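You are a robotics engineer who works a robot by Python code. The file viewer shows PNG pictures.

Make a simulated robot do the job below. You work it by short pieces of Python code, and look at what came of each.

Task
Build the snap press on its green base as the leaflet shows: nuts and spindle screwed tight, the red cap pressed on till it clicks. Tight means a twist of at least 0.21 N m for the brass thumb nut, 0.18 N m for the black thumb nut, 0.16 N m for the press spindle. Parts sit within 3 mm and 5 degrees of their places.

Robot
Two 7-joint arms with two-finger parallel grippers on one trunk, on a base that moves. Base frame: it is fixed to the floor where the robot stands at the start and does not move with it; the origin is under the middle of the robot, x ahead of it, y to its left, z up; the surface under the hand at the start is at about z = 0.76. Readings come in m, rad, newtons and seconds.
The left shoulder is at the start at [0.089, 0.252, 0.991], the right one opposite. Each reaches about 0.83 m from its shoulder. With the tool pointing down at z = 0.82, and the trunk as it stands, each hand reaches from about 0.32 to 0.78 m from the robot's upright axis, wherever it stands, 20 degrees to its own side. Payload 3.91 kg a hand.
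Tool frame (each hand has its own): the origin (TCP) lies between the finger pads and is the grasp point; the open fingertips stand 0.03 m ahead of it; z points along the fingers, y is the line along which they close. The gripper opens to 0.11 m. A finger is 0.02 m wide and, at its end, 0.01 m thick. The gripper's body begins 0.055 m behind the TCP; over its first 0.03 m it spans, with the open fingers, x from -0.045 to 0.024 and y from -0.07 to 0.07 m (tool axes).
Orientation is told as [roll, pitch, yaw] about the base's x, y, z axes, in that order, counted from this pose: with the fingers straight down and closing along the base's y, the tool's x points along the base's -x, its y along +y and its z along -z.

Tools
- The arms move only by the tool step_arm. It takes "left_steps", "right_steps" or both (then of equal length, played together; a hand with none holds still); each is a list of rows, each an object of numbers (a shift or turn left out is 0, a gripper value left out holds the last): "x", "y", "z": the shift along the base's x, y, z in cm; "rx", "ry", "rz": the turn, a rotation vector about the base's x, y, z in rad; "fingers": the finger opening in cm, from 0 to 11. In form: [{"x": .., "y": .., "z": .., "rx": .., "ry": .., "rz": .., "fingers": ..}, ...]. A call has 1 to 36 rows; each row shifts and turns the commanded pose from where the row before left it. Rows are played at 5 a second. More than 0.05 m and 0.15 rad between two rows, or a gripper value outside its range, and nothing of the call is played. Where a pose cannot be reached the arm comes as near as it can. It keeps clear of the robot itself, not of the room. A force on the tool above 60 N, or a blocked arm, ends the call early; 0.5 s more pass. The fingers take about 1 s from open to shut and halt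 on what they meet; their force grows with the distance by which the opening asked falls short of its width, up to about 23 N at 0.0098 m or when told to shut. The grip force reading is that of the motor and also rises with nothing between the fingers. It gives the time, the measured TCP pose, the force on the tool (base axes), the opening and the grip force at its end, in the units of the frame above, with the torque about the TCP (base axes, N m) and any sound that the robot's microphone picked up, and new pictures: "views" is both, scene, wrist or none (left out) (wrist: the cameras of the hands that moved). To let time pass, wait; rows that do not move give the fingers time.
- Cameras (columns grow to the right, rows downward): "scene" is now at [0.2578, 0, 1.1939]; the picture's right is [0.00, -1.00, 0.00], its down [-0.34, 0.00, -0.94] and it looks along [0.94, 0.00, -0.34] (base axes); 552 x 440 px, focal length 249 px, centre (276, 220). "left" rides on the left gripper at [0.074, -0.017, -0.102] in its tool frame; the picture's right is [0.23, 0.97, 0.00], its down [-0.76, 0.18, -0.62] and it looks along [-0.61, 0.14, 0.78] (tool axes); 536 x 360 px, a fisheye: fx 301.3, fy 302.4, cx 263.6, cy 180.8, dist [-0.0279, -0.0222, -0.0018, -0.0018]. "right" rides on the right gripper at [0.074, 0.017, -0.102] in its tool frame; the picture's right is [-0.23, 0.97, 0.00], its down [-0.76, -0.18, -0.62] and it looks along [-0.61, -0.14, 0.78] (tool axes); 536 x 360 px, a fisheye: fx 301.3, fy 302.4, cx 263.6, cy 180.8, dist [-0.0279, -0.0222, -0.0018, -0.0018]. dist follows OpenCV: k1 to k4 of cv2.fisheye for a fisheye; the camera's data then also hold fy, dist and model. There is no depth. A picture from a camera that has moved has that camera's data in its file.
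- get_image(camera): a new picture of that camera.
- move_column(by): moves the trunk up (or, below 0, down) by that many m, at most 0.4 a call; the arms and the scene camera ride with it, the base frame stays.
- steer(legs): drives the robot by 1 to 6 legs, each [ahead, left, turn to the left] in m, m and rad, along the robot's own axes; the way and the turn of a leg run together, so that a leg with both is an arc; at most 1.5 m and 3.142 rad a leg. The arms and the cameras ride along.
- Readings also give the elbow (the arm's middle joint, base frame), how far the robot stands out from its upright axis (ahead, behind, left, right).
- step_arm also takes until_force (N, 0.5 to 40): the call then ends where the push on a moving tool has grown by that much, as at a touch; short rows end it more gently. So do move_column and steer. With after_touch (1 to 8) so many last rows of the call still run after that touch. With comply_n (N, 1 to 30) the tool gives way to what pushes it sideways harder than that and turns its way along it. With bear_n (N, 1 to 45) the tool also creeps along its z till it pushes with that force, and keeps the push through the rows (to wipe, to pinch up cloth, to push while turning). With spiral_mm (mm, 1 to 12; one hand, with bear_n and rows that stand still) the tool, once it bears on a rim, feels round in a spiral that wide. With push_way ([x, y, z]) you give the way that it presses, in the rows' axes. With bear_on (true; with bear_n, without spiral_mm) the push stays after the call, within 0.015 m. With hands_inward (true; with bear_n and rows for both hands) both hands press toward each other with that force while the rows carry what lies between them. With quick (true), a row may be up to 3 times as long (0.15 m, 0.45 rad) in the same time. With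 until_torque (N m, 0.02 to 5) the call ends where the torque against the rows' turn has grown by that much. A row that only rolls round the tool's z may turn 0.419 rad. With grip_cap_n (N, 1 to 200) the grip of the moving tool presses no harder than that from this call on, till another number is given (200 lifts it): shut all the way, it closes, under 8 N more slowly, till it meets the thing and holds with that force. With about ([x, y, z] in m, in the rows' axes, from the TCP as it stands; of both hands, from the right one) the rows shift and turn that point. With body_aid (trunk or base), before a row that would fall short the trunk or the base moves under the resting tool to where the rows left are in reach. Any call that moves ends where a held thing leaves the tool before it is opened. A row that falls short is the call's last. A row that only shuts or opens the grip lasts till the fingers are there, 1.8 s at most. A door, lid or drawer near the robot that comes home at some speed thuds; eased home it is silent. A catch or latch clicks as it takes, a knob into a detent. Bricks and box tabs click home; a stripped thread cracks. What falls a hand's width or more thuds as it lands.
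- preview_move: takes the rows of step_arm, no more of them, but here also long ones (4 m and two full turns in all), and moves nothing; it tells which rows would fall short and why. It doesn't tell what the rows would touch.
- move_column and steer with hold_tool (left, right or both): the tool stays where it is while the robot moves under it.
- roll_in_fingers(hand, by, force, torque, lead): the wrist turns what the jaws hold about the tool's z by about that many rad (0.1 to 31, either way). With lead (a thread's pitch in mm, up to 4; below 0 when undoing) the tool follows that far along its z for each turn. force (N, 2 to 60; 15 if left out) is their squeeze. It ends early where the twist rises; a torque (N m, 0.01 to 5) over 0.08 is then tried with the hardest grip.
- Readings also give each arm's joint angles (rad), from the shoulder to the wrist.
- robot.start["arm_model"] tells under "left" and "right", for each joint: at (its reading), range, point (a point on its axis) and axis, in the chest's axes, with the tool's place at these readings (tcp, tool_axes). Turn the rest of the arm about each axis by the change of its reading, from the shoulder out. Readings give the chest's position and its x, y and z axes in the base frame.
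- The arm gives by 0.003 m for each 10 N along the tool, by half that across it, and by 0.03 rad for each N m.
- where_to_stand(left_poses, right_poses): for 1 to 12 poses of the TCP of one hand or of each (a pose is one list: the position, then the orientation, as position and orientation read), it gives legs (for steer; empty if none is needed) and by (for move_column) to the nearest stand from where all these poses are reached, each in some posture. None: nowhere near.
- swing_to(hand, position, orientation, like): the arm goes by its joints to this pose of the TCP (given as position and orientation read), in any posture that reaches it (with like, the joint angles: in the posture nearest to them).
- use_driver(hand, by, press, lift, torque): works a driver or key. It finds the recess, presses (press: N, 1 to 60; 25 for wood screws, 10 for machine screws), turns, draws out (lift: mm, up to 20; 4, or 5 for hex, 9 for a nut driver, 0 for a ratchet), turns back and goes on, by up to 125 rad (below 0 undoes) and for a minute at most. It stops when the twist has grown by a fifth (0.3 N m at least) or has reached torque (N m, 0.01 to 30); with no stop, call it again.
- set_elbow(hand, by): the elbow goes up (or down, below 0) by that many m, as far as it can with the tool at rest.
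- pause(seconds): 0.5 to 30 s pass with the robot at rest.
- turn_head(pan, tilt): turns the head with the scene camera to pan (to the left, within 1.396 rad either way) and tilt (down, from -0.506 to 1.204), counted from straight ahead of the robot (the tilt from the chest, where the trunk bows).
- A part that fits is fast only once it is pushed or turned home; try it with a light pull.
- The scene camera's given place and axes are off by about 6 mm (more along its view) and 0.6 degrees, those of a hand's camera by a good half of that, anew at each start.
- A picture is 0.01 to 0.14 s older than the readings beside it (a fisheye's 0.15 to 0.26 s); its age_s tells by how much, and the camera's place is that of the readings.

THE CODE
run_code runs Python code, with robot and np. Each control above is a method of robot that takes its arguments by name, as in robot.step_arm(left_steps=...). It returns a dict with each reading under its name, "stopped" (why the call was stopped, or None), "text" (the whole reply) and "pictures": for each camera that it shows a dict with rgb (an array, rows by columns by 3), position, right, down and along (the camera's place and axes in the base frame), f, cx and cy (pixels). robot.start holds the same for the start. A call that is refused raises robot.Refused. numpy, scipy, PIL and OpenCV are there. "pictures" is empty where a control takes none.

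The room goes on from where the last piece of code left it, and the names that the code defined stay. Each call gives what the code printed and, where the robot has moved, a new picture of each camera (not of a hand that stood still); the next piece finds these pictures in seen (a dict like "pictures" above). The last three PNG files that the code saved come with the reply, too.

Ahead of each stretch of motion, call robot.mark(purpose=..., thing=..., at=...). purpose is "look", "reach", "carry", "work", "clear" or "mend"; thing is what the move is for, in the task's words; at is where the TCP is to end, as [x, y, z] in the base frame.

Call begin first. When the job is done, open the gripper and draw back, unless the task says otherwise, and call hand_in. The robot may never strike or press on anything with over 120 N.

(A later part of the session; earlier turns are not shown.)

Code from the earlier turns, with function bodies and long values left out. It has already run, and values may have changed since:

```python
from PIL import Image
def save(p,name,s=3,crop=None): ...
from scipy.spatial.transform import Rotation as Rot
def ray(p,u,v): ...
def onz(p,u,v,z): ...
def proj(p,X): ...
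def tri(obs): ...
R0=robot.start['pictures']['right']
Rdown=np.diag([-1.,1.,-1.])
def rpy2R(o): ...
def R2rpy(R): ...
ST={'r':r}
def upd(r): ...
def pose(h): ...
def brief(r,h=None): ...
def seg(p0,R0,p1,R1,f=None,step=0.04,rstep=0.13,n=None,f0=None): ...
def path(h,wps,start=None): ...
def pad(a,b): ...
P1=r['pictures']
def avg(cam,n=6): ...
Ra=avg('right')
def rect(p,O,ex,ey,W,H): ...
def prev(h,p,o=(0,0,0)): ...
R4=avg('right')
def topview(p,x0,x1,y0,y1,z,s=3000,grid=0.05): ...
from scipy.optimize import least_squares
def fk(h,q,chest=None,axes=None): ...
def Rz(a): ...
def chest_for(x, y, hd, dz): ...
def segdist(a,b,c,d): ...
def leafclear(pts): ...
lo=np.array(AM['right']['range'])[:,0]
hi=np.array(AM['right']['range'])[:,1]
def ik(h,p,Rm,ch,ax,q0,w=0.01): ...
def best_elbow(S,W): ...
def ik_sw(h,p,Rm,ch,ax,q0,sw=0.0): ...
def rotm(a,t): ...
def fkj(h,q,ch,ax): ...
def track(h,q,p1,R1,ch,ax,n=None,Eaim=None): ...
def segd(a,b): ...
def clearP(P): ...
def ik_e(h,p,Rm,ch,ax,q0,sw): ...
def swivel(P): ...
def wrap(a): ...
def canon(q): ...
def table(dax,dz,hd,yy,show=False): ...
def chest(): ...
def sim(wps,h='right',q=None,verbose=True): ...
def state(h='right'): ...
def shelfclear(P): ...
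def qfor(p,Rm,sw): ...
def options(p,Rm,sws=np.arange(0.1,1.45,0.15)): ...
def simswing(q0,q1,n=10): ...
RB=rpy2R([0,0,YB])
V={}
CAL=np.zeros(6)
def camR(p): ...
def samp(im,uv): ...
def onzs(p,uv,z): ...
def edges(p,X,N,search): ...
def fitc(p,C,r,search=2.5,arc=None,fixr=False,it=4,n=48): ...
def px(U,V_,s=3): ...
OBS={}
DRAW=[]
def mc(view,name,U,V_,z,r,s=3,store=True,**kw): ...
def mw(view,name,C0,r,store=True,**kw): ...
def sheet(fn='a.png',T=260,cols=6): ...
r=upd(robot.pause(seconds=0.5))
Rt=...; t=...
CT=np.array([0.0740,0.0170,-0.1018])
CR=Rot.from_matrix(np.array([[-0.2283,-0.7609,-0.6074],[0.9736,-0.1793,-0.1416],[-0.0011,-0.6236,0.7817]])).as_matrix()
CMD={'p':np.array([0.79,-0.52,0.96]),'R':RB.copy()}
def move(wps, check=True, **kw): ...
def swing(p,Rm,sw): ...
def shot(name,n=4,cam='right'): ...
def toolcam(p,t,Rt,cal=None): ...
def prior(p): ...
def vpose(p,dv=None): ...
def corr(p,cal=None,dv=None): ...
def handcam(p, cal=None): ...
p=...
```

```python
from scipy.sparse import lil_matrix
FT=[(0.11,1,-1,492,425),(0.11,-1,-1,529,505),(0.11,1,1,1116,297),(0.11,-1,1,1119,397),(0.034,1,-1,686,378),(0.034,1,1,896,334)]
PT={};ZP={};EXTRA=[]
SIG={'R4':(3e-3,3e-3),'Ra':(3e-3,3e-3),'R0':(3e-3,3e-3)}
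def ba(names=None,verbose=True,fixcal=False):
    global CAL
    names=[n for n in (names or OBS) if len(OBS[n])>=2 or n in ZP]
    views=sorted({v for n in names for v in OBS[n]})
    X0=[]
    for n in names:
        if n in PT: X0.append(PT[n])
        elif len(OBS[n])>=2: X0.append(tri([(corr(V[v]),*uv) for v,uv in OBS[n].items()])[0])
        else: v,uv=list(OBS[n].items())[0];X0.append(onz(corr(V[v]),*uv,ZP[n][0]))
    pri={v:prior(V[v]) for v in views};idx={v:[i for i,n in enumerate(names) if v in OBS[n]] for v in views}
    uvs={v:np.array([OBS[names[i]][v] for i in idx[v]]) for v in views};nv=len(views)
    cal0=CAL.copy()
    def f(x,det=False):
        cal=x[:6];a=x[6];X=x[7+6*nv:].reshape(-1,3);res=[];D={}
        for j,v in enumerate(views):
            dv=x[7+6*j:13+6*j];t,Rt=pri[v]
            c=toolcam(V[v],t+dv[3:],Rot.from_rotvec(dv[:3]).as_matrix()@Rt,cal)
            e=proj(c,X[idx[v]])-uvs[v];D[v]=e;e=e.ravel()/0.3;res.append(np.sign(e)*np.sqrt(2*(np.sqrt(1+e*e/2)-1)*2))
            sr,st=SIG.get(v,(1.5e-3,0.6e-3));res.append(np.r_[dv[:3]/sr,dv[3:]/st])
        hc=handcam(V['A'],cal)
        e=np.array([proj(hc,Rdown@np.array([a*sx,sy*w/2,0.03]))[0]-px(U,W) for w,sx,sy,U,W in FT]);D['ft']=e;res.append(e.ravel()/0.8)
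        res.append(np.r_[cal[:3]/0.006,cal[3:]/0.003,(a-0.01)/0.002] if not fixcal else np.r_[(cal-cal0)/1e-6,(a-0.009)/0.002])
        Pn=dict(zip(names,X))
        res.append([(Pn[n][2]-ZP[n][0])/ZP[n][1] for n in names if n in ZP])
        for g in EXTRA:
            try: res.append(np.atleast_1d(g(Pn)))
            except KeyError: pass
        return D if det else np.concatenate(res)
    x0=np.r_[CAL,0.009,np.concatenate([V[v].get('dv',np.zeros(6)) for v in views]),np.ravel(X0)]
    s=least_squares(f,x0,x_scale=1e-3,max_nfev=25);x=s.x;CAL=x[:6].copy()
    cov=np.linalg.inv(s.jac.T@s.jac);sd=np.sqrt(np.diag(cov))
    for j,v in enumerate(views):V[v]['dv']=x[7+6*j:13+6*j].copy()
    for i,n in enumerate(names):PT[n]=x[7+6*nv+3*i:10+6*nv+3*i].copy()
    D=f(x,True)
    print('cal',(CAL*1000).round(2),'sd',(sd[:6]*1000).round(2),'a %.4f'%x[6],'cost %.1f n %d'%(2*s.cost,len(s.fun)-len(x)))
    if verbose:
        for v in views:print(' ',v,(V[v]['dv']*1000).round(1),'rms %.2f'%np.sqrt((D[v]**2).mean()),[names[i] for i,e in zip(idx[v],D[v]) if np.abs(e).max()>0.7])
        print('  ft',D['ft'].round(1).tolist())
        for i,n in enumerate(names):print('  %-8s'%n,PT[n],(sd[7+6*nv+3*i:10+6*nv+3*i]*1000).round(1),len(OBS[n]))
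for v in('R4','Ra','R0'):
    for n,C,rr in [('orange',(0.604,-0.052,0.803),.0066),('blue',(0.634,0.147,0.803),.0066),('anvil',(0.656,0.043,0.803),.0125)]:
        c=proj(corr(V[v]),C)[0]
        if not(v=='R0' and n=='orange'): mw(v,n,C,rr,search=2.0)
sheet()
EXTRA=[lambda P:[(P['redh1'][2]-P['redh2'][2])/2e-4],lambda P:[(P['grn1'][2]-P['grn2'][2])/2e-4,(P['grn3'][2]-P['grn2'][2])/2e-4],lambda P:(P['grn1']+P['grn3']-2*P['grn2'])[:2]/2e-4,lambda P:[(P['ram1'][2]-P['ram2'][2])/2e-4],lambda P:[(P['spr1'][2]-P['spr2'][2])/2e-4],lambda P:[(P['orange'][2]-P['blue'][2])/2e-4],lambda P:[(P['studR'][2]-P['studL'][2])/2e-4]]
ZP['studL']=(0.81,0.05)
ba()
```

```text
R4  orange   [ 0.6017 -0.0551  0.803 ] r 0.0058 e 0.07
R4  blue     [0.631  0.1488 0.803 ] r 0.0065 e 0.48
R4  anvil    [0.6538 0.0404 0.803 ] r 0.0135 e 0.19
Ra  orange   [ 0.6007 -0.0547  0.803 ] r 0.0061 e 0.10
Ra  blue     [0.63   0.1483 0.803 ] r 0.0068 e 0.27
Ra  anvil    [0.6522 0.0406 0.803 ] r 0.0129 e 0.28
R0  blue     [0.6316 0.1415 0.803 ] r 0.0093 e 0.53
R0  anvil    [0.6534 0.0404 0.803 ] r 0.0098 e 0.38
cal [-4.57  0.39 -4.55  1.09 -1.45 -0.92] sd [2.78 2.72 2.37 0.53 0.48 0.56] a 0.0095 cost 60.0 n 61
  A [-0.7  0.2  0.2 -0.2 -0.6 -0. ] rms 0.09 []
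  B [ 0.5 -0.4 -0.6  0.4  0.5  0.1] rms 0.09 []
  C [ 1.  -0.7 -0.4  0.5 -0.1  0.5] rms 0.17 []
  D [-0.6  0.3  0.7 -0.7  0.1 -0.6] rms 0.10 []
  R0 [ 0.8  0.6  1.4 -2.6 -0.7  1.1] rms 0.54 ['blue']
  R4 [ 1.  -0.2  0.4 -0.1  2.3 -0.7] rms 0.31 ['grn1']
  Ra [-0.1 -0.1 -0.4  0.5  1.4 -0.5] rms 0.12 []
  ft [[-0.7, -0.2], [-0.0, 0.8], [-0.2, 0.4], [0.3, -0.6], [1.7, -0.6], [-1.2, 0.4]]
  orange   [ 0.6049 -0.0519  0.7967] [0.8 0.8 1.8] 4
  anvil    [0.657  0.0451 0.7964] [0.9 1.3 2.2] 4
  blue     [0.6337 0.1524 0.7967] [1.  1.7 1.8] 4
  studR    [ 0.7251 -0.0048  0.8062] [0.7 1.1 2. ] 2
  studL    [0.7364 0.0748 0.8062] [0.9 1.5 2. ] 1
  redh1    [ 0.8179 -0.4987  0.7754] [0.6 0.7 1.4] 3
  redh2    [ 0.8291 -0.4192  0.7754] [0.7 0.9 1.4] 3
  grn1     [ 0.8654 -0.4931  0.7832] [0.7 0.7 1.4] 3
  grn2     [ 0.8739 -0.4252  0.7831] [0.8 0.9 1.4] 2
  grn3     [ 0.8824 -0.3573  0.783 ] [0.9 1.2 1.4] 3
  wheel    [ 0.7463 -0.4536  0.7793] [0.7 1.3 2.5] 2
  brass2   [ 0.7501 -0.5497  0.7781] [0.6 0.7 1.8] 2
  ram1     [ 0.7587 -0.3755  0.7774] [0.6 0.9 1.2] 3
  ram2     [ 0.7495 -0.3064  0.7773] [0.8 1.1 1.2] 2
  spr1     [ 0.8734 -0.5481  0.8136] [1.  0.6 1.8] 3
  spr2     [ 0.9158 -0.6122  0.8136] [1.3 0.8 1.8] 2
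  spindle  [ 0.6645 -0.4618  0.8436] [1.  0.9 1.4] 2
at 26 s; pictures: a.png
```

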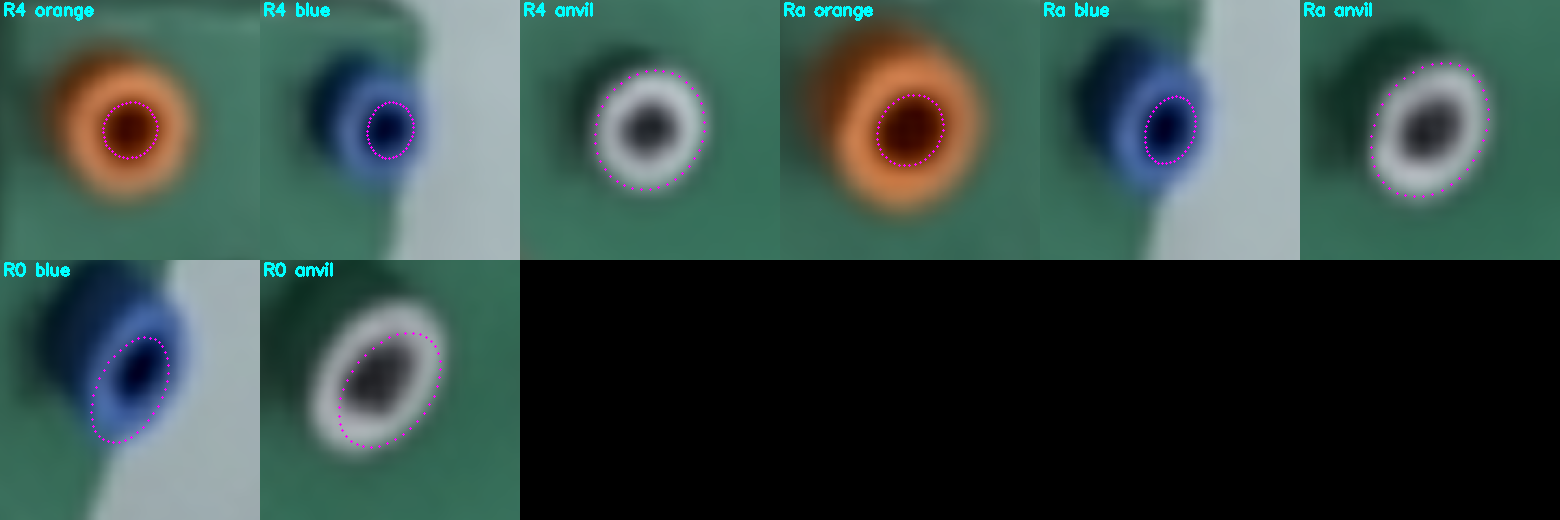

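```python
for n in('blue','anvil'):OBS[n].pop('R0')
OBS['grn1'].pop('R4')
ba(verbose=False)
print('board BL',tri([(corr(V['A']),*px(76,126)),(corr(V['B']),*px(163,252))]))
print('slat',tri([(corr(V['C']),*px(431,347)),(corr(V['D']),*px(291,309))]))
print('ram bottom',tri([(corr(V['C']),*px(1017,402)),(corr(V['D']),*px(1132,372))]))
print('base corner top',tri([(corr(V['A']),*px(602,50)),(corr(V['B']),*px(882,264))]))
for n in('redh1','redh2','grn1','grn3','studR','studL'):print(n,PT[n])
Image.fromarray(np.hstack([topview(corr(V['D']),0.77,0.92,-0.55,-0.38,0.7754,s=5000,grid=0.02),topview(corr(V['D']),0.77,0.92,-0.55,-0.38,0.783,s=5000,grid=0.02)])).save('a.png')
```

```text
cal [-4.92  0.1  -4.91  1.12 -1.37 -0.89] sd [2.85 2.88 2.41 0.53 0.51 0.57] a 0.0095 cost 38.2 n 55
board BL (array([ 1.0009, -0.2174,  0.7624]), [0.0003, 0.0003])
slat (array([ 0.9459, -0.5091,  0.7673]), [0.0014, 0.0014])
ram bottom (array([ 0.7434, -0.394 ,  0.7484]), [0.0014, 0.0014])
base corner top (array([ 0.7357, -0.0905,  0.7809]), [0.0007, 0.0007])
redh1 [ 0.8179 -0.4988  0.7757]
redh2 [ 0.829  -0.4194  0.7757]
grn1 [ 0.8658 -0.4928  0.7823]
grn3 [ 0.8828 -0.3565  0.7822]
studR [ 0.7253 -0.0045  0.8056]
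studL [0.7366 0.0754 0.8056]
at 26 s; pictures: a.png
```

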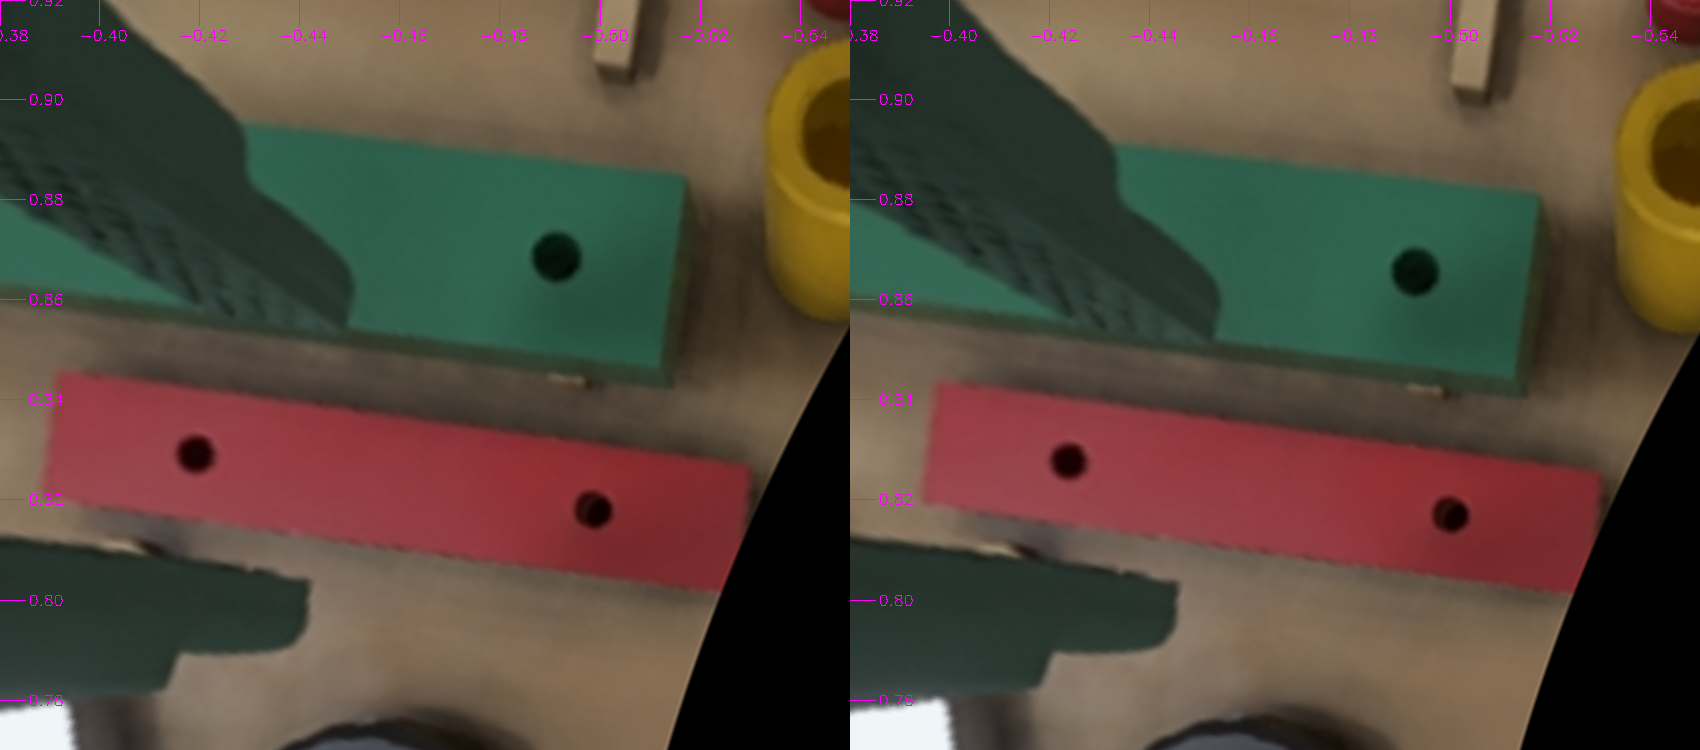

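```python
c=(PT['redh1']+PT['redh2'])/2
robot.mark(purpose="reach",thing="red fence bar",at=[float(c[0]),float(c[1]),0.797])
move([dict(p=[c[0],c[1],0.822],f=3.1,step=0.02)])
r=move([dict(p=[c[0],c[1],0.797],step=0.005)],until_force=5)
if not r['stopped']:
    move([dict(f=0)])
    p=shot('E');save(p,'a.png',3)
```

```text
right p [ 0.823  -0.4599  0.8203] o [-0.001  0.001  1.427] F [-0.4, 0.1, 0.1] T [-0.01, -0.02, -0.03] w 0.0305 g 0.1
   q [0.993, 2.08, -1.878, 1.67, 2.375, -0.456, -1.335] elbow [0.669, -0.452, 1.2786]
t 26.8 stopped None ["right joints allow a turn about the tool's z of: [4.712, -1.92]"]
   leaf 0.182 shelf 0.192 sw 0.33
right p [ 0.824  -0.4588  0.7978] o [0.001 0.003 1.429] F [0.6, -0.1, 0.6] T [0.0, 0.02, -0.03] w 0.0305 g 0.1
   q [1.023, 2.019, -1.93, 1.635, 2.381, -0.419, -1.335] elbow [0.6811, -0.4474, 1.2592]
t 28.1 stopped None ["right joints allow a turn about the tool's z of: [4.712, -1.92]"]
   leaf 0.176 shelf 0.194 sw 0.30
right p [ 0.8237 -0.4588  0.7981] o [0.001 0.003 1.429] F [0.0, 0.7, 3.2] T [0.16, -0.04, 0.05] w 0.0252 g 22.7
   q [1.025, 2.019, -1.93, 1.635, 2.382, -0.419, -1.337] elbow [0.6794, -0.4532, 1.2585]
t 28.6 stopped None ["right joints allow a turn about the tool's z of: [4.712, -1.92]"]
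   leaf 0.176 shelf 0.195 sw 0.31
E cam-tcp - cmd [0.5 0.9 0.4] read - cmd [0.2 0.3 1.1] rot [-3.3 -1.3  3.9] [-2.8  1.4  2.8]
at 29 s; pictures: scene, right, a.png
```

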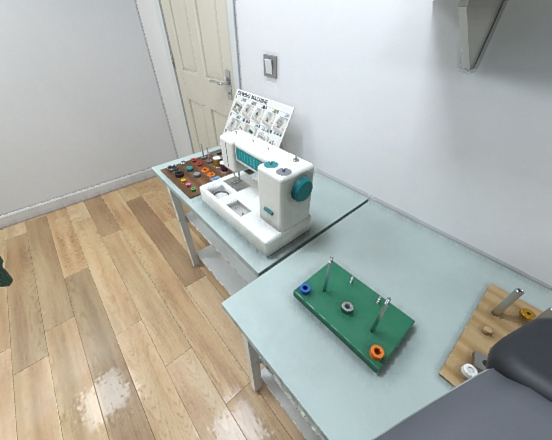

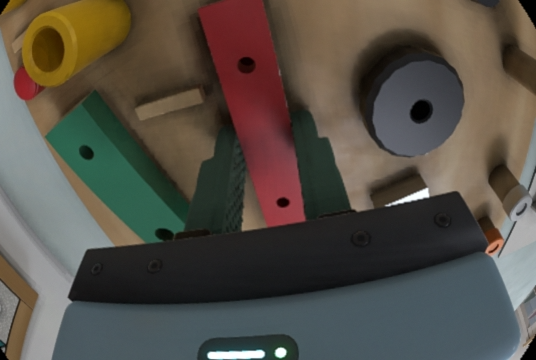

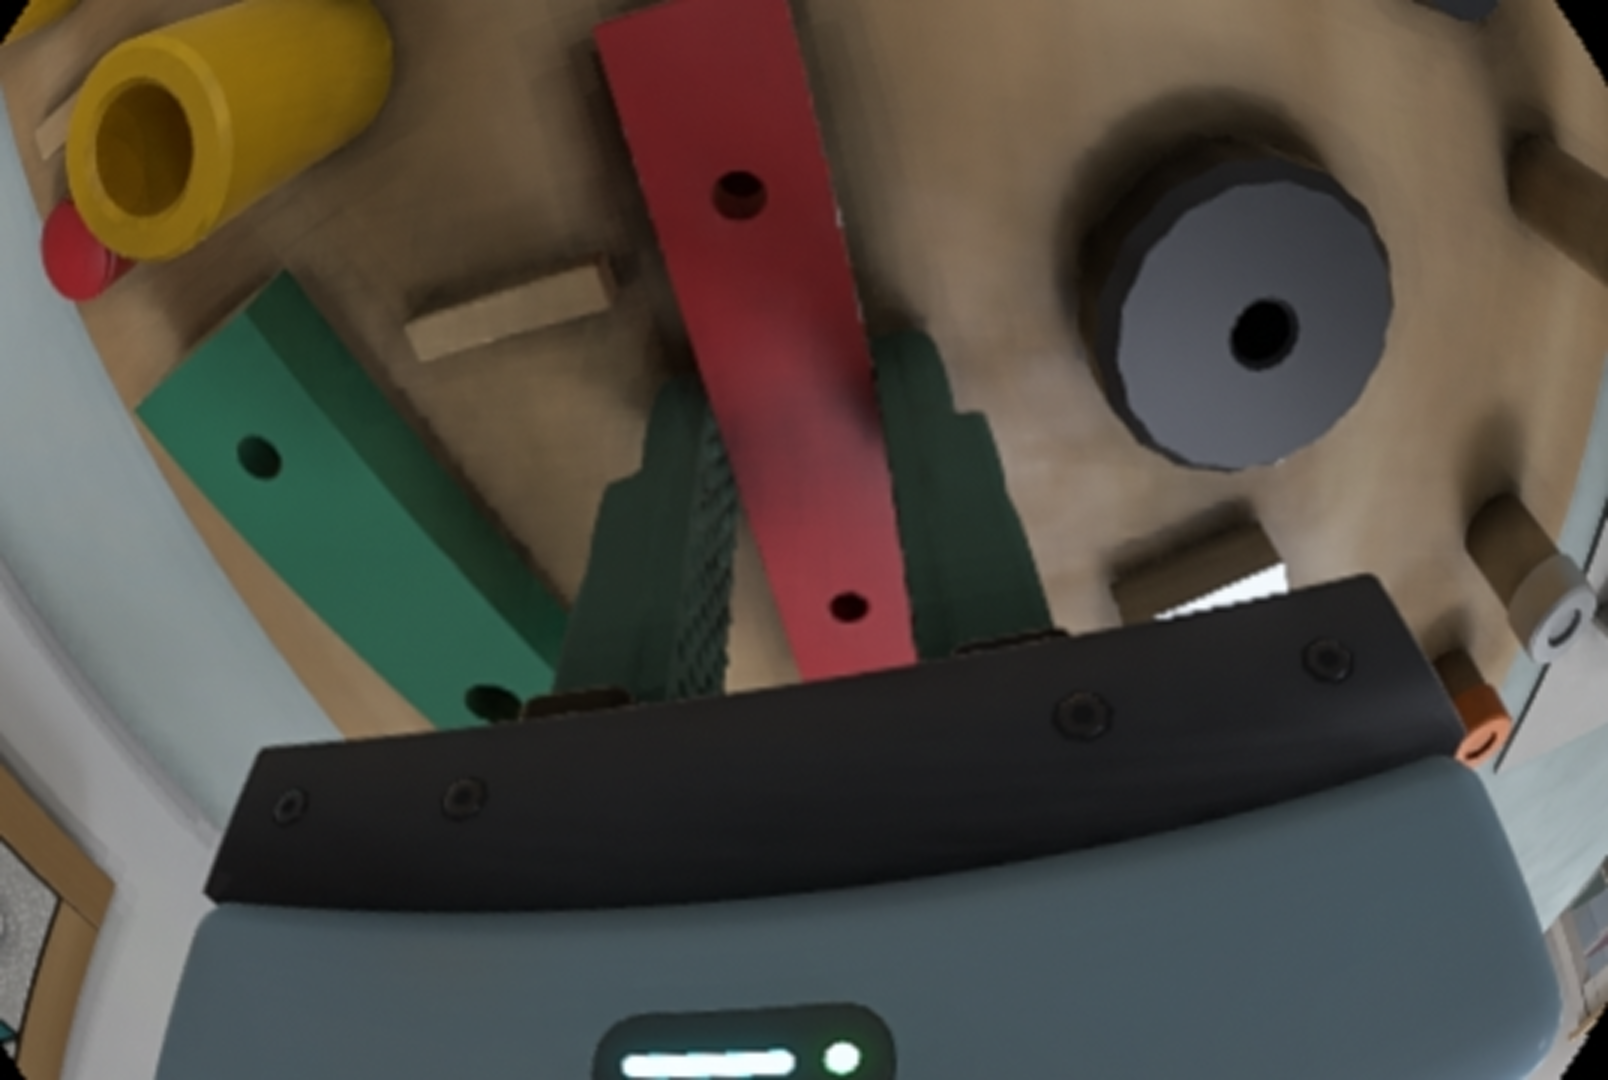

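```python
p=corr(V['E'])
print('slat',onz(p,*px(408,325),0.767),onz(p,*px(600,265),0.767))
print('grn holes',onz(p,*px(259,457),0.783),onz(p,*px(495,702),0.783))
print('expected px',(proj(p,np.array([PT['grn1'],PT['grn2'],PT['wheel'],PT['spr1'],PT['redh1'],PT['redh2']]))+.5)*3-.5)
Image.fromarray(np.hstack([topview(corr(V['D']),0.70,0.98,-0.60,-0.36,0.78,s=3500,grid=0.02),topview(p,0.70,0.98,-0.60,-0.36,0.78,s=3500,grid=0.02)])).save('a.png')
```

```text
slat [ 0.8808 -0.4991  0.767 ] [ 0.8446 -0.4943  0.767 ]
grn holes [ 0.9131 -0.495   0.783 ] [ 0.9039 -0.4258  0.783 ]
expected px [[ 467.2956  363.9437]
 [ 620.9138  671.5333]
 [1262.3336  332.2702]
 [ 137.0357  150.5884]
 [ 741.328   193.6655]
 [ 850.6012  606.3008]]
at 29 s; pictures: a.png
```

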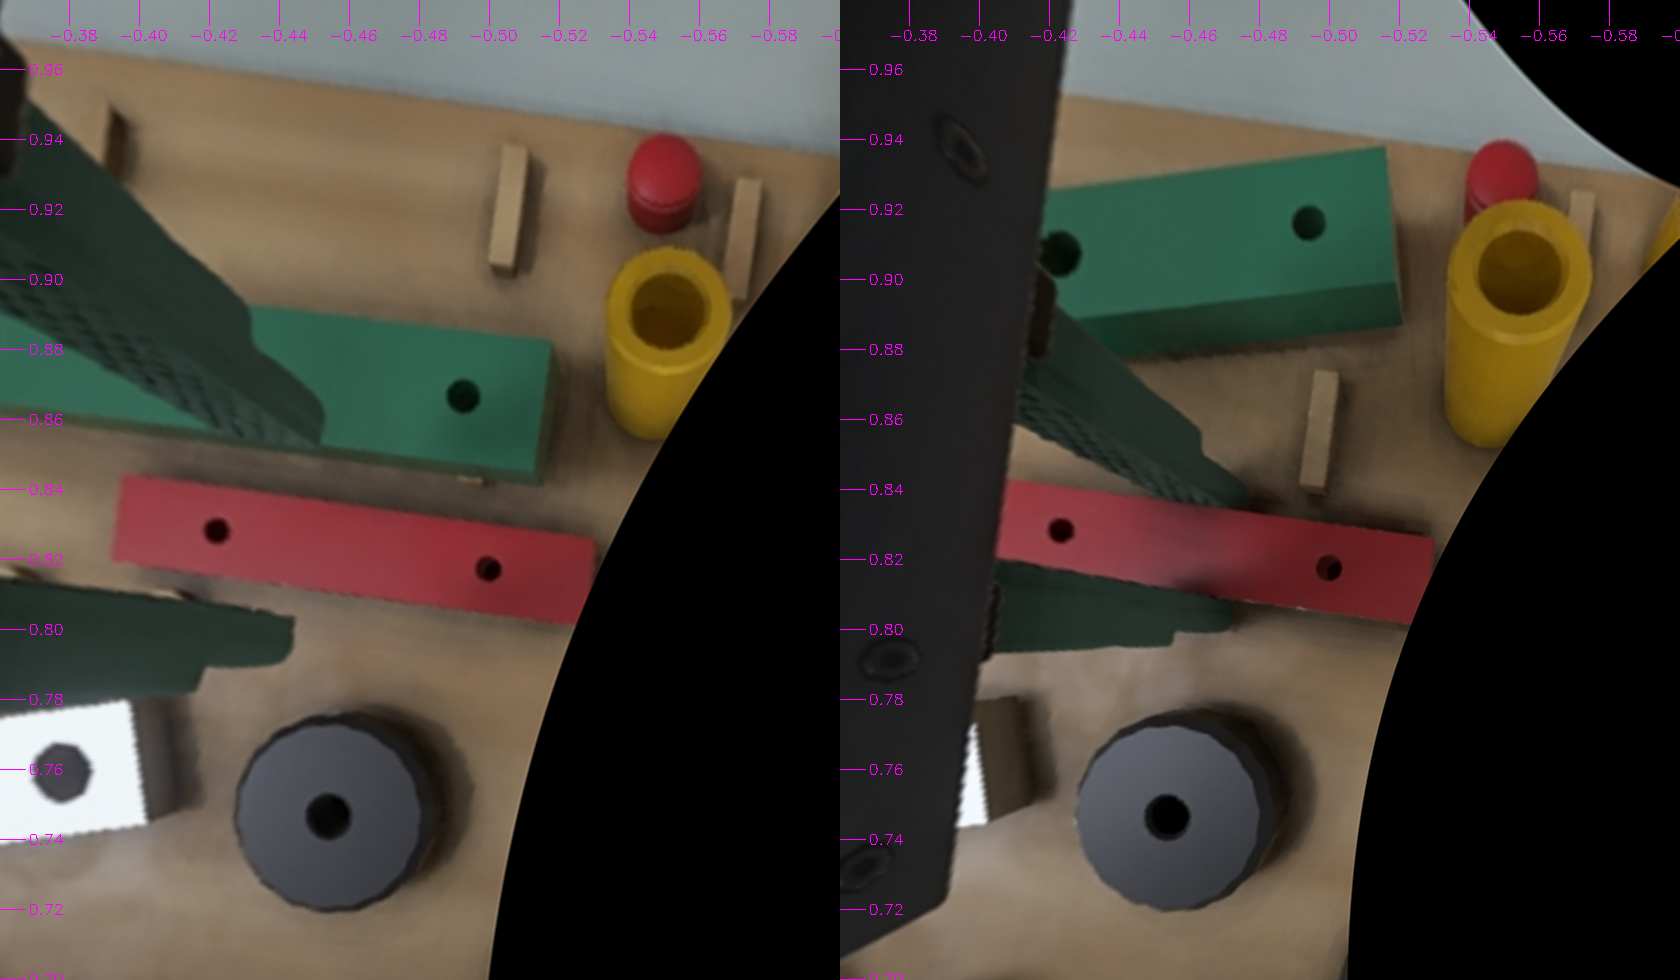

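```python
def ontoolx(U,W,x=0.0095):
    hc=handcam(V['D']);o,d=ray(hc,*px(U,W));o=Rdown@o;d=Rdown@d;return o+d*(x-o[0])/d[0]
for n,uv in dict(tipin=(896,334),tipout=(935,325),round_=(962,343),stepin=(981,406),stepout=(1014,409),top=(1094,622),Ltipin=(686,378),Lround=(636,392),Lstepin=(616,476),Lstepout=(582,490),Ltop=(522,697)).items():print(n,ontoolx(*uv))
# body corners
for n,uv in dict(railL=(262,747),railR=(1377,573),railL2=(205,890),railR2=(1465,735)).items():print(n,[ontoolx(*uv,x).round(3) for x in(0.015,0.024)])
mc('E','wheel',1264,333,0.7793,0.006);mc('E','spr1',144,147,0.8136,0.0085)
mc('E','redh1',740,195,0.7757,0.0035);mc('E','redh2',849,607,0.7757,0.0035)
mc('E','updie',1563,622,0.80,0.0105)
sheet()
ba(verbose=True)
```

```text
tipin [0.0095 0.0176 0.0301]
tipout [0.0095 0.0242 0.0308]
round_ [0.0095 0.0274 0.0229]
stepin [0.0095 0.027  0.0035]
stepout [0.0095 0.0312 0.0013]
top [ 0.0095  0.0314 -0.0402]
Ltipin [ 0.0095 -0.0178  0.0297]
Lround [ 0.0095 -0.0266  0.0287]
Lstepin [ 0.0095 -0.0258  0.0037]
Lstepout [ 0.0095 -0.0309  0.0018]
Ltop [ 0.0095 -0.0307 -0.0379]
railL [array([ 0.015, -0.063, -0.047]), array([ 0.024, -0.051, -0.055])]
railR [array([ 0.015,  0.06 , -0.047]), array([ 0.024,  0.054, -0.055])]
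railL2 [array([ 0.015, -0.063, -0.068]), array([ 0.024, -0.051, -0.073])]
railR2 [array([ 0.015,  0.06 , -0.068]), array([ 0.024,  0.053, -0.073])]
E   wheel    [ 0.746  -0.453   0.7793] r 0.0066 e 0.08
E   spr1     [ 0.8729 -0.5477  0.8136] r 0.0087 e 0.04
E   redh1    [ 0.8184 -0.4986  0.7757] r 0.0038 e 0.04
E   redh2    [ 0.8295 -0.4193  0.7757] r 0.0036 e 0.06
E   updie    [ 0.6699 -0.3701  0.8   ] r 0.0117 e 0.55
cal [-4.62 -0.31 -5.09  1.06 -1.31 -0.9 ] sd [2.56 2.67 2.36 0.5  0.47 0.56] a 0.0095 cost 47.7 n 64
  A [-0.5  0.4  0.3 -0.3 -0.5  0.1] rms 0.08 []
  B [ 0.5 -0.5 -0.6  0.5  0.4  0. ] rms 0.09 []
  C [ 1.2 -0.7 -0.4  0.6 -0.2  0.6] rms 0.21 []
  D [-0.5  0.2  1.3 -0.6  0.1 -0.6] rms 0.16 []
  E [-0.6  0.1 -0.6 -0.1 -0.  -0.1] rms 0.14 []
  R4 [ 1.4 -0.2  1.2 -0.2  2.4 -0.5] rms 0.18 []
  Ra [ 0.3 -0.  -0.1 -0.   1.3 -0.1] rms 0.07 []
  ft [[-0.7, -0.2], [-0.1, 0.7], [-0.2, 0.4], [0.3, -0.5], [1.6, -0.6], [-1.2, 0.4]]
  orange   [ 0.6048 -0.0517  0.7958] [0.8 0.9 1.8] 4
  anvil    [0.6571 0.0455 0.7954] [0.9 1.4 2.5] 3
  blue     [0.6335 0.1534 0.7957] [1.1 1.7 1.8] 3
  studR    [ 0.7253 -0.0045  0.8055] [0.7 1.2 2. ] 2
  studL    [0.7366 0.0753 0.8055] [1.  1.6 2. ] 1
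  redh1    [ 0.8182 -0.4986  0.7755] [0.5 0.5 1.1] 4
  redh2    [ 0.8293 -0.4193  0.7755] [0.5 0.8 1.1] 4
  grn1     [ 0.866  -0.4927  0.7819] [0.6 0.6 1.2] 2
  grn2     [ 0.8745 -0.4244  0.7819] [0.6 0.8 1.2] 2
  grn3     [ 0.883  -0.3562  0.7819] [0.7 1.  1.2] 3
  wheel    [ 0.7469 -0.4546  0.7817] [0.6 0.8 1.4] 3
  brass2   [ 0.7503 -0.5497  0.7781] [0.6 0.6 1.7] 2
  ram1     [ 0.7588 -0.3754  0.7772] [0.5 0.8 1. ] 3
  ram2     [ 0.7496 -0.3063  0.7772] [0.7 1.  1. ] 2
  spr1     [ 0.8743 -0.5481  0.8119] [0.7 0.5 1.2] 4
  spr2     [ 0.9171 -0.6124  0.8119] [1.  0.7 1.2] 2
  spindle  [ 0.6647 -0.4618  0.8436] [0.9 0.9 1.3] 2
  updie    [ 0.6724 -0.3727  0.8015] [1.4 1.8 1.6] 2
at 29 s; pictures: a.png
```

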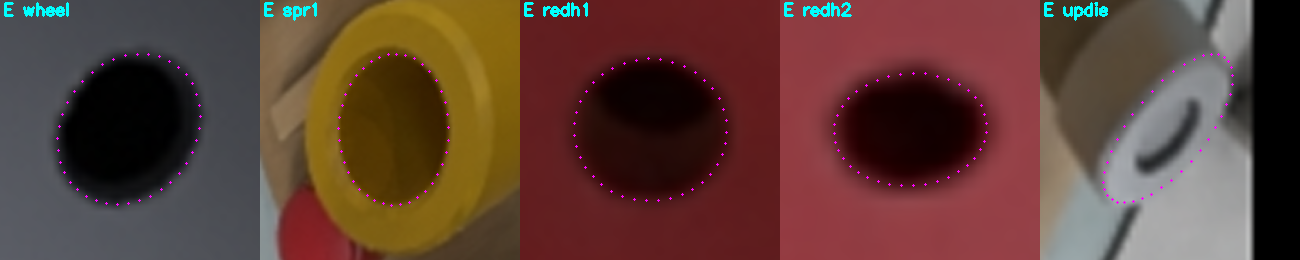

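```python
robot.mark(purpose="carry",thing="red fence bar",at=[0.731,0.0355,0.815])
move([dict(p=[CMD['p'][0],CMD['p'][1],0.82],step=0.012),dict(p=[0.815,-0.45,0.95])])
swing([0.765,0.0,0.90],RB,0.9)
p=shot('F');save(p,'a.png',3)
```

```text
right p [ 0.8163 -0.4503  0.9511] o [0.001 0.003 1.429] F [0.0, 0.2, -0.5] T [-0.03, -0.04, 0.0] w 0.0252 g 22.4
   q [0.913, 2.402, -1.648, 1.836, 2.384, -0.684, -1.323] elbow [0.6018, -0.4496, 1.3651]
t 30.3 stopped None ["right joints allow a turn about the tool's z of: [4.712, -1.92]"]
   leaf 0.201 shelf 0.176 sw 0.45
right p [ 0.7649 -0.0004  0.9005] o [-0.002  0.     1.431] F [-0.4, -0.1, -1.1] T [0.05, 0.0, -0.01] w 0.0252 g 23.1
   q [-0.34, 2.084, 0.225, 1.913, 1.777, -0.911, 0.202] elbow [0.7498, -0.2494, 1.2732]
t 34.3 stopped None []
   leaf 0.178 shelf 0.151 sw 0.91
F cam-tcp - cmd [-1.1 -0.6 -1.8] read - cmd [-0.1 -0.4  0.5] rot [-0.4 -2.4  4. ] [-0.3 -2.   4.8]
at 34 s; pictures: scene, right, a.png
```

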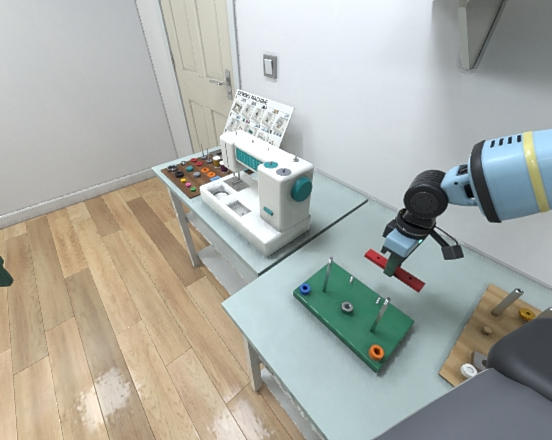

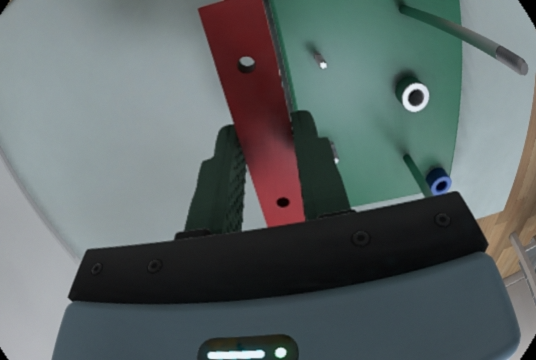

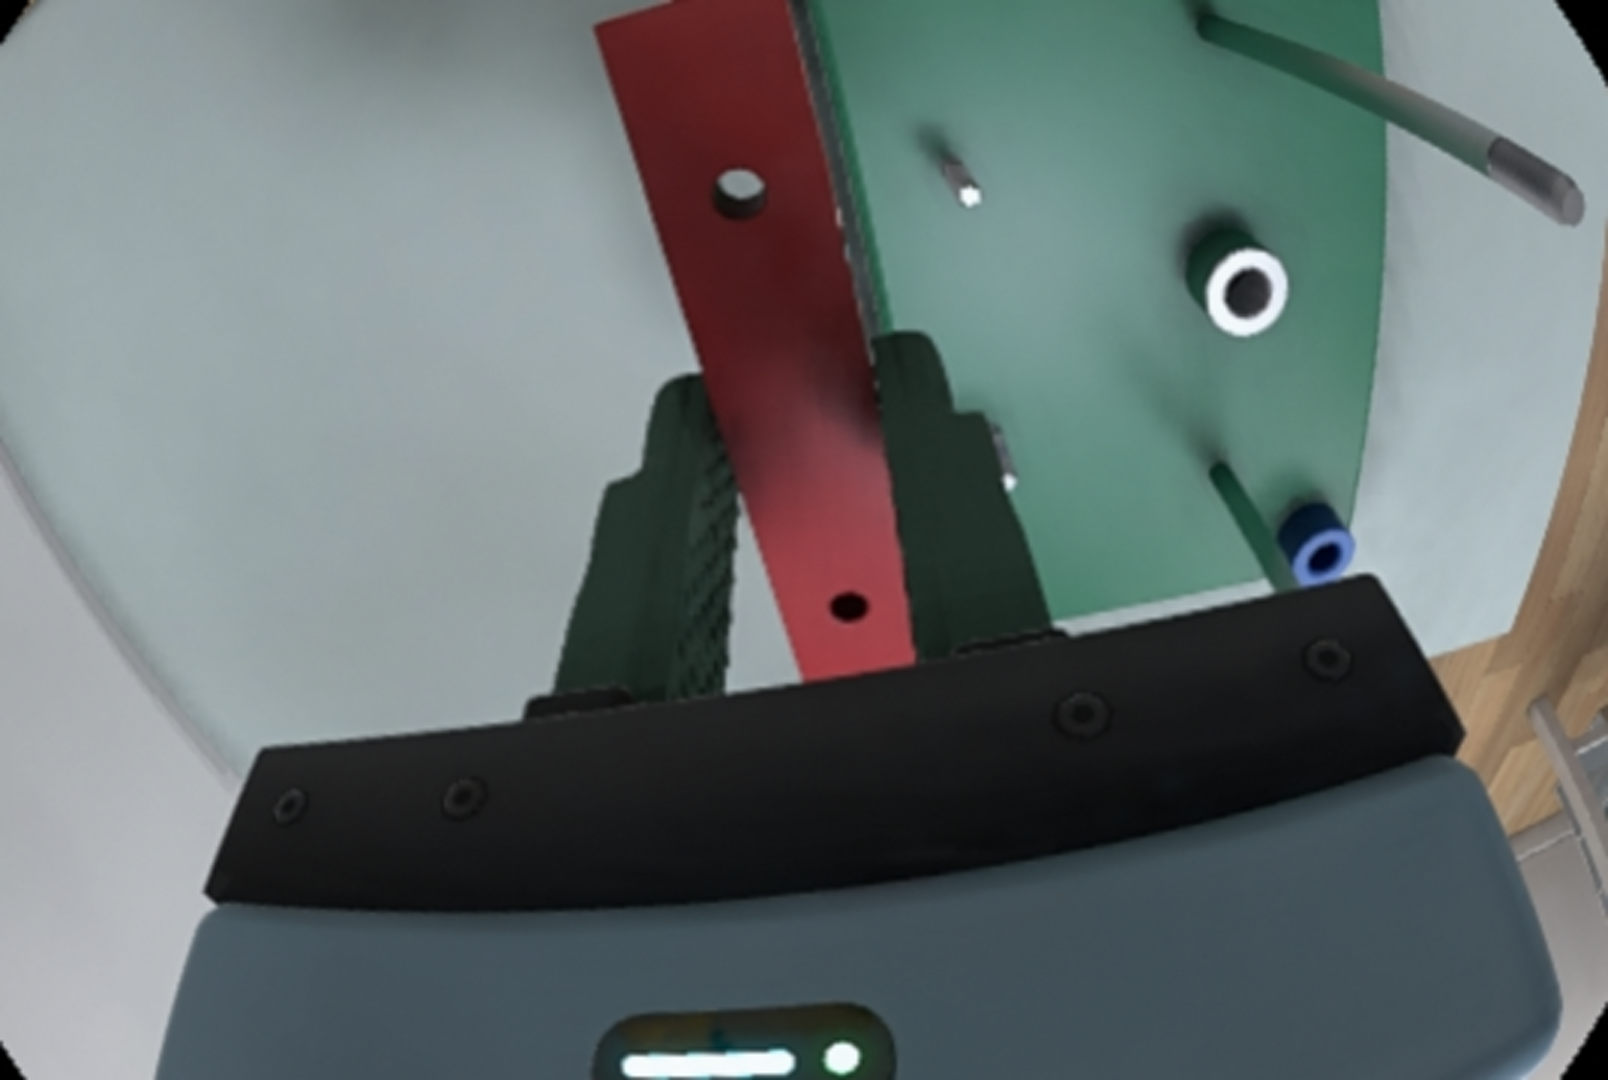

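```python
OBS['updie'].pop('E')
mc('F','studR',970,195,0.8055,0.002);mc('F','studL',1010,481,0.8055,0.002,search=1.5);mc('F','anvil',1247,292,0.7955,0.013);mc('F','blue',1323,556,0.7955,0.0068);mc('F','postR',1570,207,0.915,0.003)
mc('A','postL',997,641,0.915,0.003,search=1.5,arc=[(2.2,2.2+5.0)])
def mh(view,name,U,W,zt,r,**kw):
    # circle on a held part, at tool depth zt; returns tool coords
    p=handcam(V[view]);C0=onz(p,*px(U,W),-zt);C,r,e,uv=fitc(p,C0,r,**kw)
    t,Rt=vpose(V[view]);Ct=Rdown@C;DRAW.append((view,name,t+Rt@Ct,r,uv));print(view,name,'tool',Ct,'r %.4f e %.2f'%(r,e));return Ct
t,Rt=vpose(V['E']);print('E tool',Rt.T@(PT['redh1']-t),Rt.T@(PT['redh2']-t))
h1=mh('F','h1',740,193,0.022,0.0037);h2=mh('F','h2',849,606,0.022,0.0036)
mh('E','h1',740,193,0.022,0.0037);mh('E','h2',849,606,0.022,0.0036)
sheet()
EXTRA.append(lambda P:[(P['postR'][2]-P['postL'][2])/2e-4]);ZP['postL']=(0.915,0.05)
ba()
```

```text
F   studR    [ 0.7226 -0.004   0.8055] r 0.0021 e 0.09
F   studL    [0.7334 0.0762 0.8055] r 0.0017 e 0.25
F   anvil    [0.6544 0.046  0.7955] r 0.0127 e 0.08
F   blue     [0.6307 0.1539 0.7955] r 0.0068 e 0.08
F   postR    [ 0.6443 -0.0237  0.915 ] r 0.0030 e 0.07
A   postL    [0.6666 0.1151 0.915 ] r 0.0031 e 0.06
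E tool [ 0.0402 -0.0003  0.0221] [-0.0399 -0.0001  0.0217]
F h1 tool [ 0.0403 -0.0003  0.022 ] r 0.0039 e 0.05
F h2 tool [-0.04   -0.0001  0.022 ] r 0.0036 e 0.07
E h1 tool [ 0.0402 -0.0003  0.022 ] r 0.0038 e 0.04
E h2 tool [-0.0402 -0.0002  0.022 ] r 0.0037 e 0.07
cal [-4.96  2.61 -5.43  1.2  -1.75 -0.88] sd [2.41 2.42 2.3  0.48 0.44 0.56] a 0.0095 cost 53.7 n 73
  A [-0.8  1.1  0.8 -0.8 -0.5 -0. ] rms 0.09 []
  B [ 0.9  0.  -0.1 -0.1  0.7  0.3] rms 0.14 []
  C [ 1.  -0.9 -0.7  0.8 -0.2  0.6] rms 0.19 []
  D [-0.5  0.3  0.6 -0.6  0.2 -0.6] rms 0.14 []
  E [-0.5 -0.1  0.3 -0.3  0.1 -0. ] rms 0.09 []
  F [ 0.2 -0.5 -0.5  1.1 -0.3 -0.1] rms 0.07 []
  R4 [ 0.4  0.2  0.6 -0.7  1.5 -0.5] rms 0.18 []
  Ra [-0.6  0.1 -0.1  0.1  0.9 -0.9] rms 0.11 []
  ft [[-0.8, -0.3], [-0.1, 0.7], [-0.1, 0.5], [0.3, -0.5], [1.7, -0.7], [-1.1, 0.4]]
  orange   [ 0.6039 -0.0519  0.7968] [0.7 0.7 1.5] 4
  anvil    [0.6558 0.045  0.7967] [0.7 1.  1.6] 4
  blue     [0.6321 0.1525 0.7968] [0.9 1.4 1.5] 4
  postR    [ 0.6461 -0.0246  0.9156] [0.5 0.6 1. ] 2
  studR    [ 0.7239 -0.0049  0.8073] [0.5 0.8 1.6] 3
  studL    [0.7346 0.0746 0.8073] [0.6 1.2 1.6] 2
  redh1    [ 0.8181 -0.4986  0.7754] [0.5 0.5 1.1] 4
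  redh2    [ 0.8291 -0.4191  0.7754] [0.5 0.8 1.1] 4
  grn1     [ 0.866  -0.4925  0.7819] [0.6 0.6 1.2] 2
  grn2     [ 0.8744 -0.4242  0.7819] [0.6 0.8 1.2] 2
  grn3     [ 0.8828 -0.3559  0.7818] [0.7 1.  1.2] 3
  wheel    [ 0.7467 -0.4546  0.7817] [0.6 0.8 1.4] 3
  brass2   [ 0.7503 -0.5497  0.7779] [0.6 0.6 1.7] 2
  ram1     [ 0.7585 -0.3753  0.7773] [0.5 0.8 1. ] 3
  ram2     [ 0.7493 -0.3062  0.7773] [0.7 1.  1. ] 2
  spr1     [ 0.8743 -0.5479  0.8119] [0.7 0.5 1.2] 4
  spr2     [ 0.9171 -0.6121  0.8119] [1.  0.7 1.2] 2
  spindle  [ 0.6646 -0.4619  0.8437] [0.9 0.8 1.3] 2
  postL    [0.6654 0.1145 0.9156] [0.7 1.2 1. ] 1
at 34 s; pictures: a.png
```

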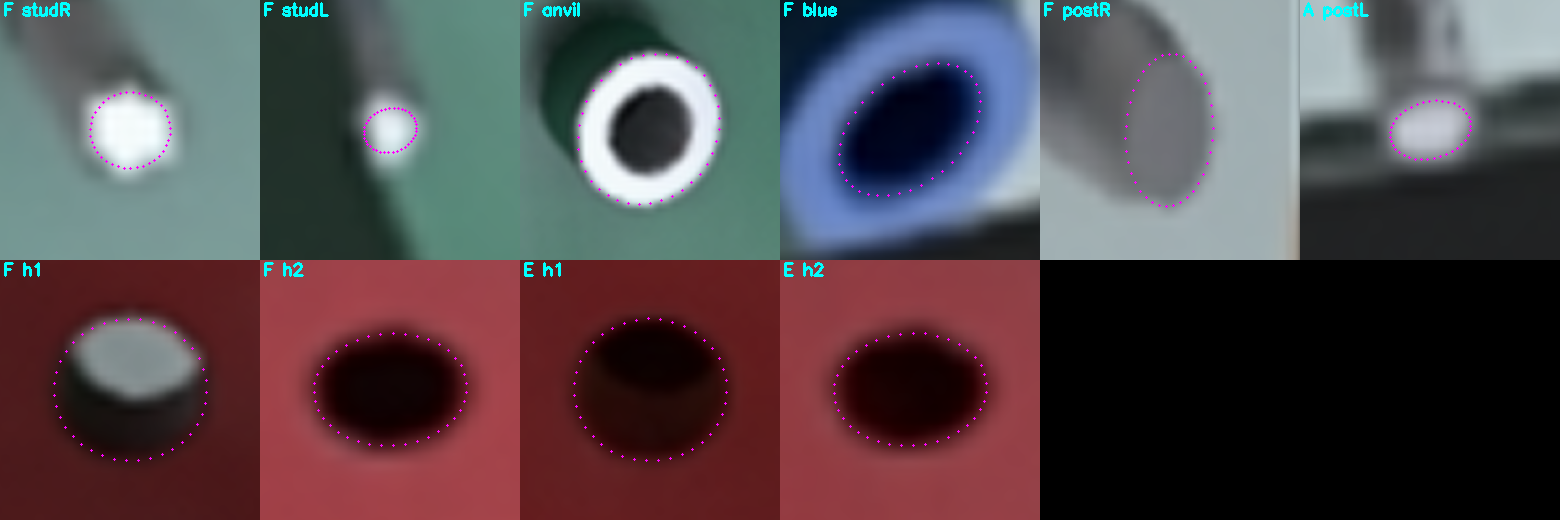

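```python
RAD={'anvil':0.0127,'orange':0.0068,'blue':0.0068,'postR':0.003,'postL':0.003,'studR':0.002,'studL':0.002}
def visible(p,X,m=6):
    u,v=proj(p,X)[0]
    if not(m<u<536-m and m<v<360-m):return False
    edge=249+(u-87)*(191-249)/(459-87)
    return v<edge-m
def obs(view,names,**kw):
    for n in names:
        if visible(corr(V[view]),PT[n]): mw(view,n,PT[n],RAD[n],**kw)
        else: print(view,n,'not visible')
def locate(view,names=None):
    # pose of one view against the fixed map
    p=V[view];names=names or [n for n in OBS if view in OBS[n] and n in PT];t,Rt=prior(p);X=np.array([PT[n] for n in names]);uv=np.array([OBS[n][view] for n in names])
    def f(dv):
        c=toolcam(p,t+dv[3:],Rot.from_rotvec(dv[:3]).as_matrix()@Rt);return np.r_[((proj(c,X)-uv)/0.35).ravel(),dv[:3]/1.3e-3,dv[3:]/0.6e-3]
    s=least_squares(f,np.zeros(6),x_scale=1e-3,loss='soft_l1',f_scale=2);p['dv']=s.x;t,Rt=vpose(p)
    print(view,'true',t,'true-cmd',((t-p['cmd'])*1000).round(2),'rot',(1000*Rot.from_matrix(Rt@p['cmdR'].T).as_rotvec()).round(1),'res',(s.fun[:-6]*0.35).round(1))
    return t,Rt
c=(PT['studR']+PT['studL'])/2
robot.mark(purpose="carry",thing="red fence bar",at=[float(c[0]),float(c[1]),0.815])
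move([dict(p=[c[0],c[1],0.875],o=[0,0,1.4295],step=0.02),dict(p=[c[0],c[1],0.847],step=0.014)])
p=shot('G');save(p,'b.png',3)
obs('G',['anvil','blue','orange']);sheet()
t,Rt=locate('G')
for h,n in((h1,'studR'),(h2,'studL')):print(n,((t+Rt@(h+[0,0,0.012])-PT[n])*1000).round(2))
```

```text
right p [0.7311 0.0346 0.8472] o [-0.002  0.     1.431] F [-0.2, -0.2, -1.5] T [0.0, 0.0, -0.03] w 0.0252 g 23.4
   q [-0.606, 2.244, 0.335, 1.876, 1.737, -0.745, 0.367] elbow [0.7516, -0.1819, 1.2602]
t 36.0 stopped None ["right joints allow a turn about the tool's z of: [2.793, -3.316]"]
   leaf 0.176 shelf 0.170 sw 0.78
G cam-tcp - cmd [ 1.1 -0.3 -1.2] read - cmd [ 1.9 -0.2  0.2] rot [ 2.  -3.6  2.3] [-0.3 -2.   1.5]
G   anvil    [0.6563 0.045  0.7967] r 0.0127 e 0.09
G blue not visible
G orange not visible
G true [0.7298 0.0346 0.8468] true-cmd [ 0.61 -0.23 -0.23] rot [ 0.8 -2.6  1.9] res [ 0.1 -0. ]
studR [ 0.78 -0.37  5.47]
studL [ 1.06 -0.33  5.54]
at 36 s; pictures: scene, right, b.png, a.png
```

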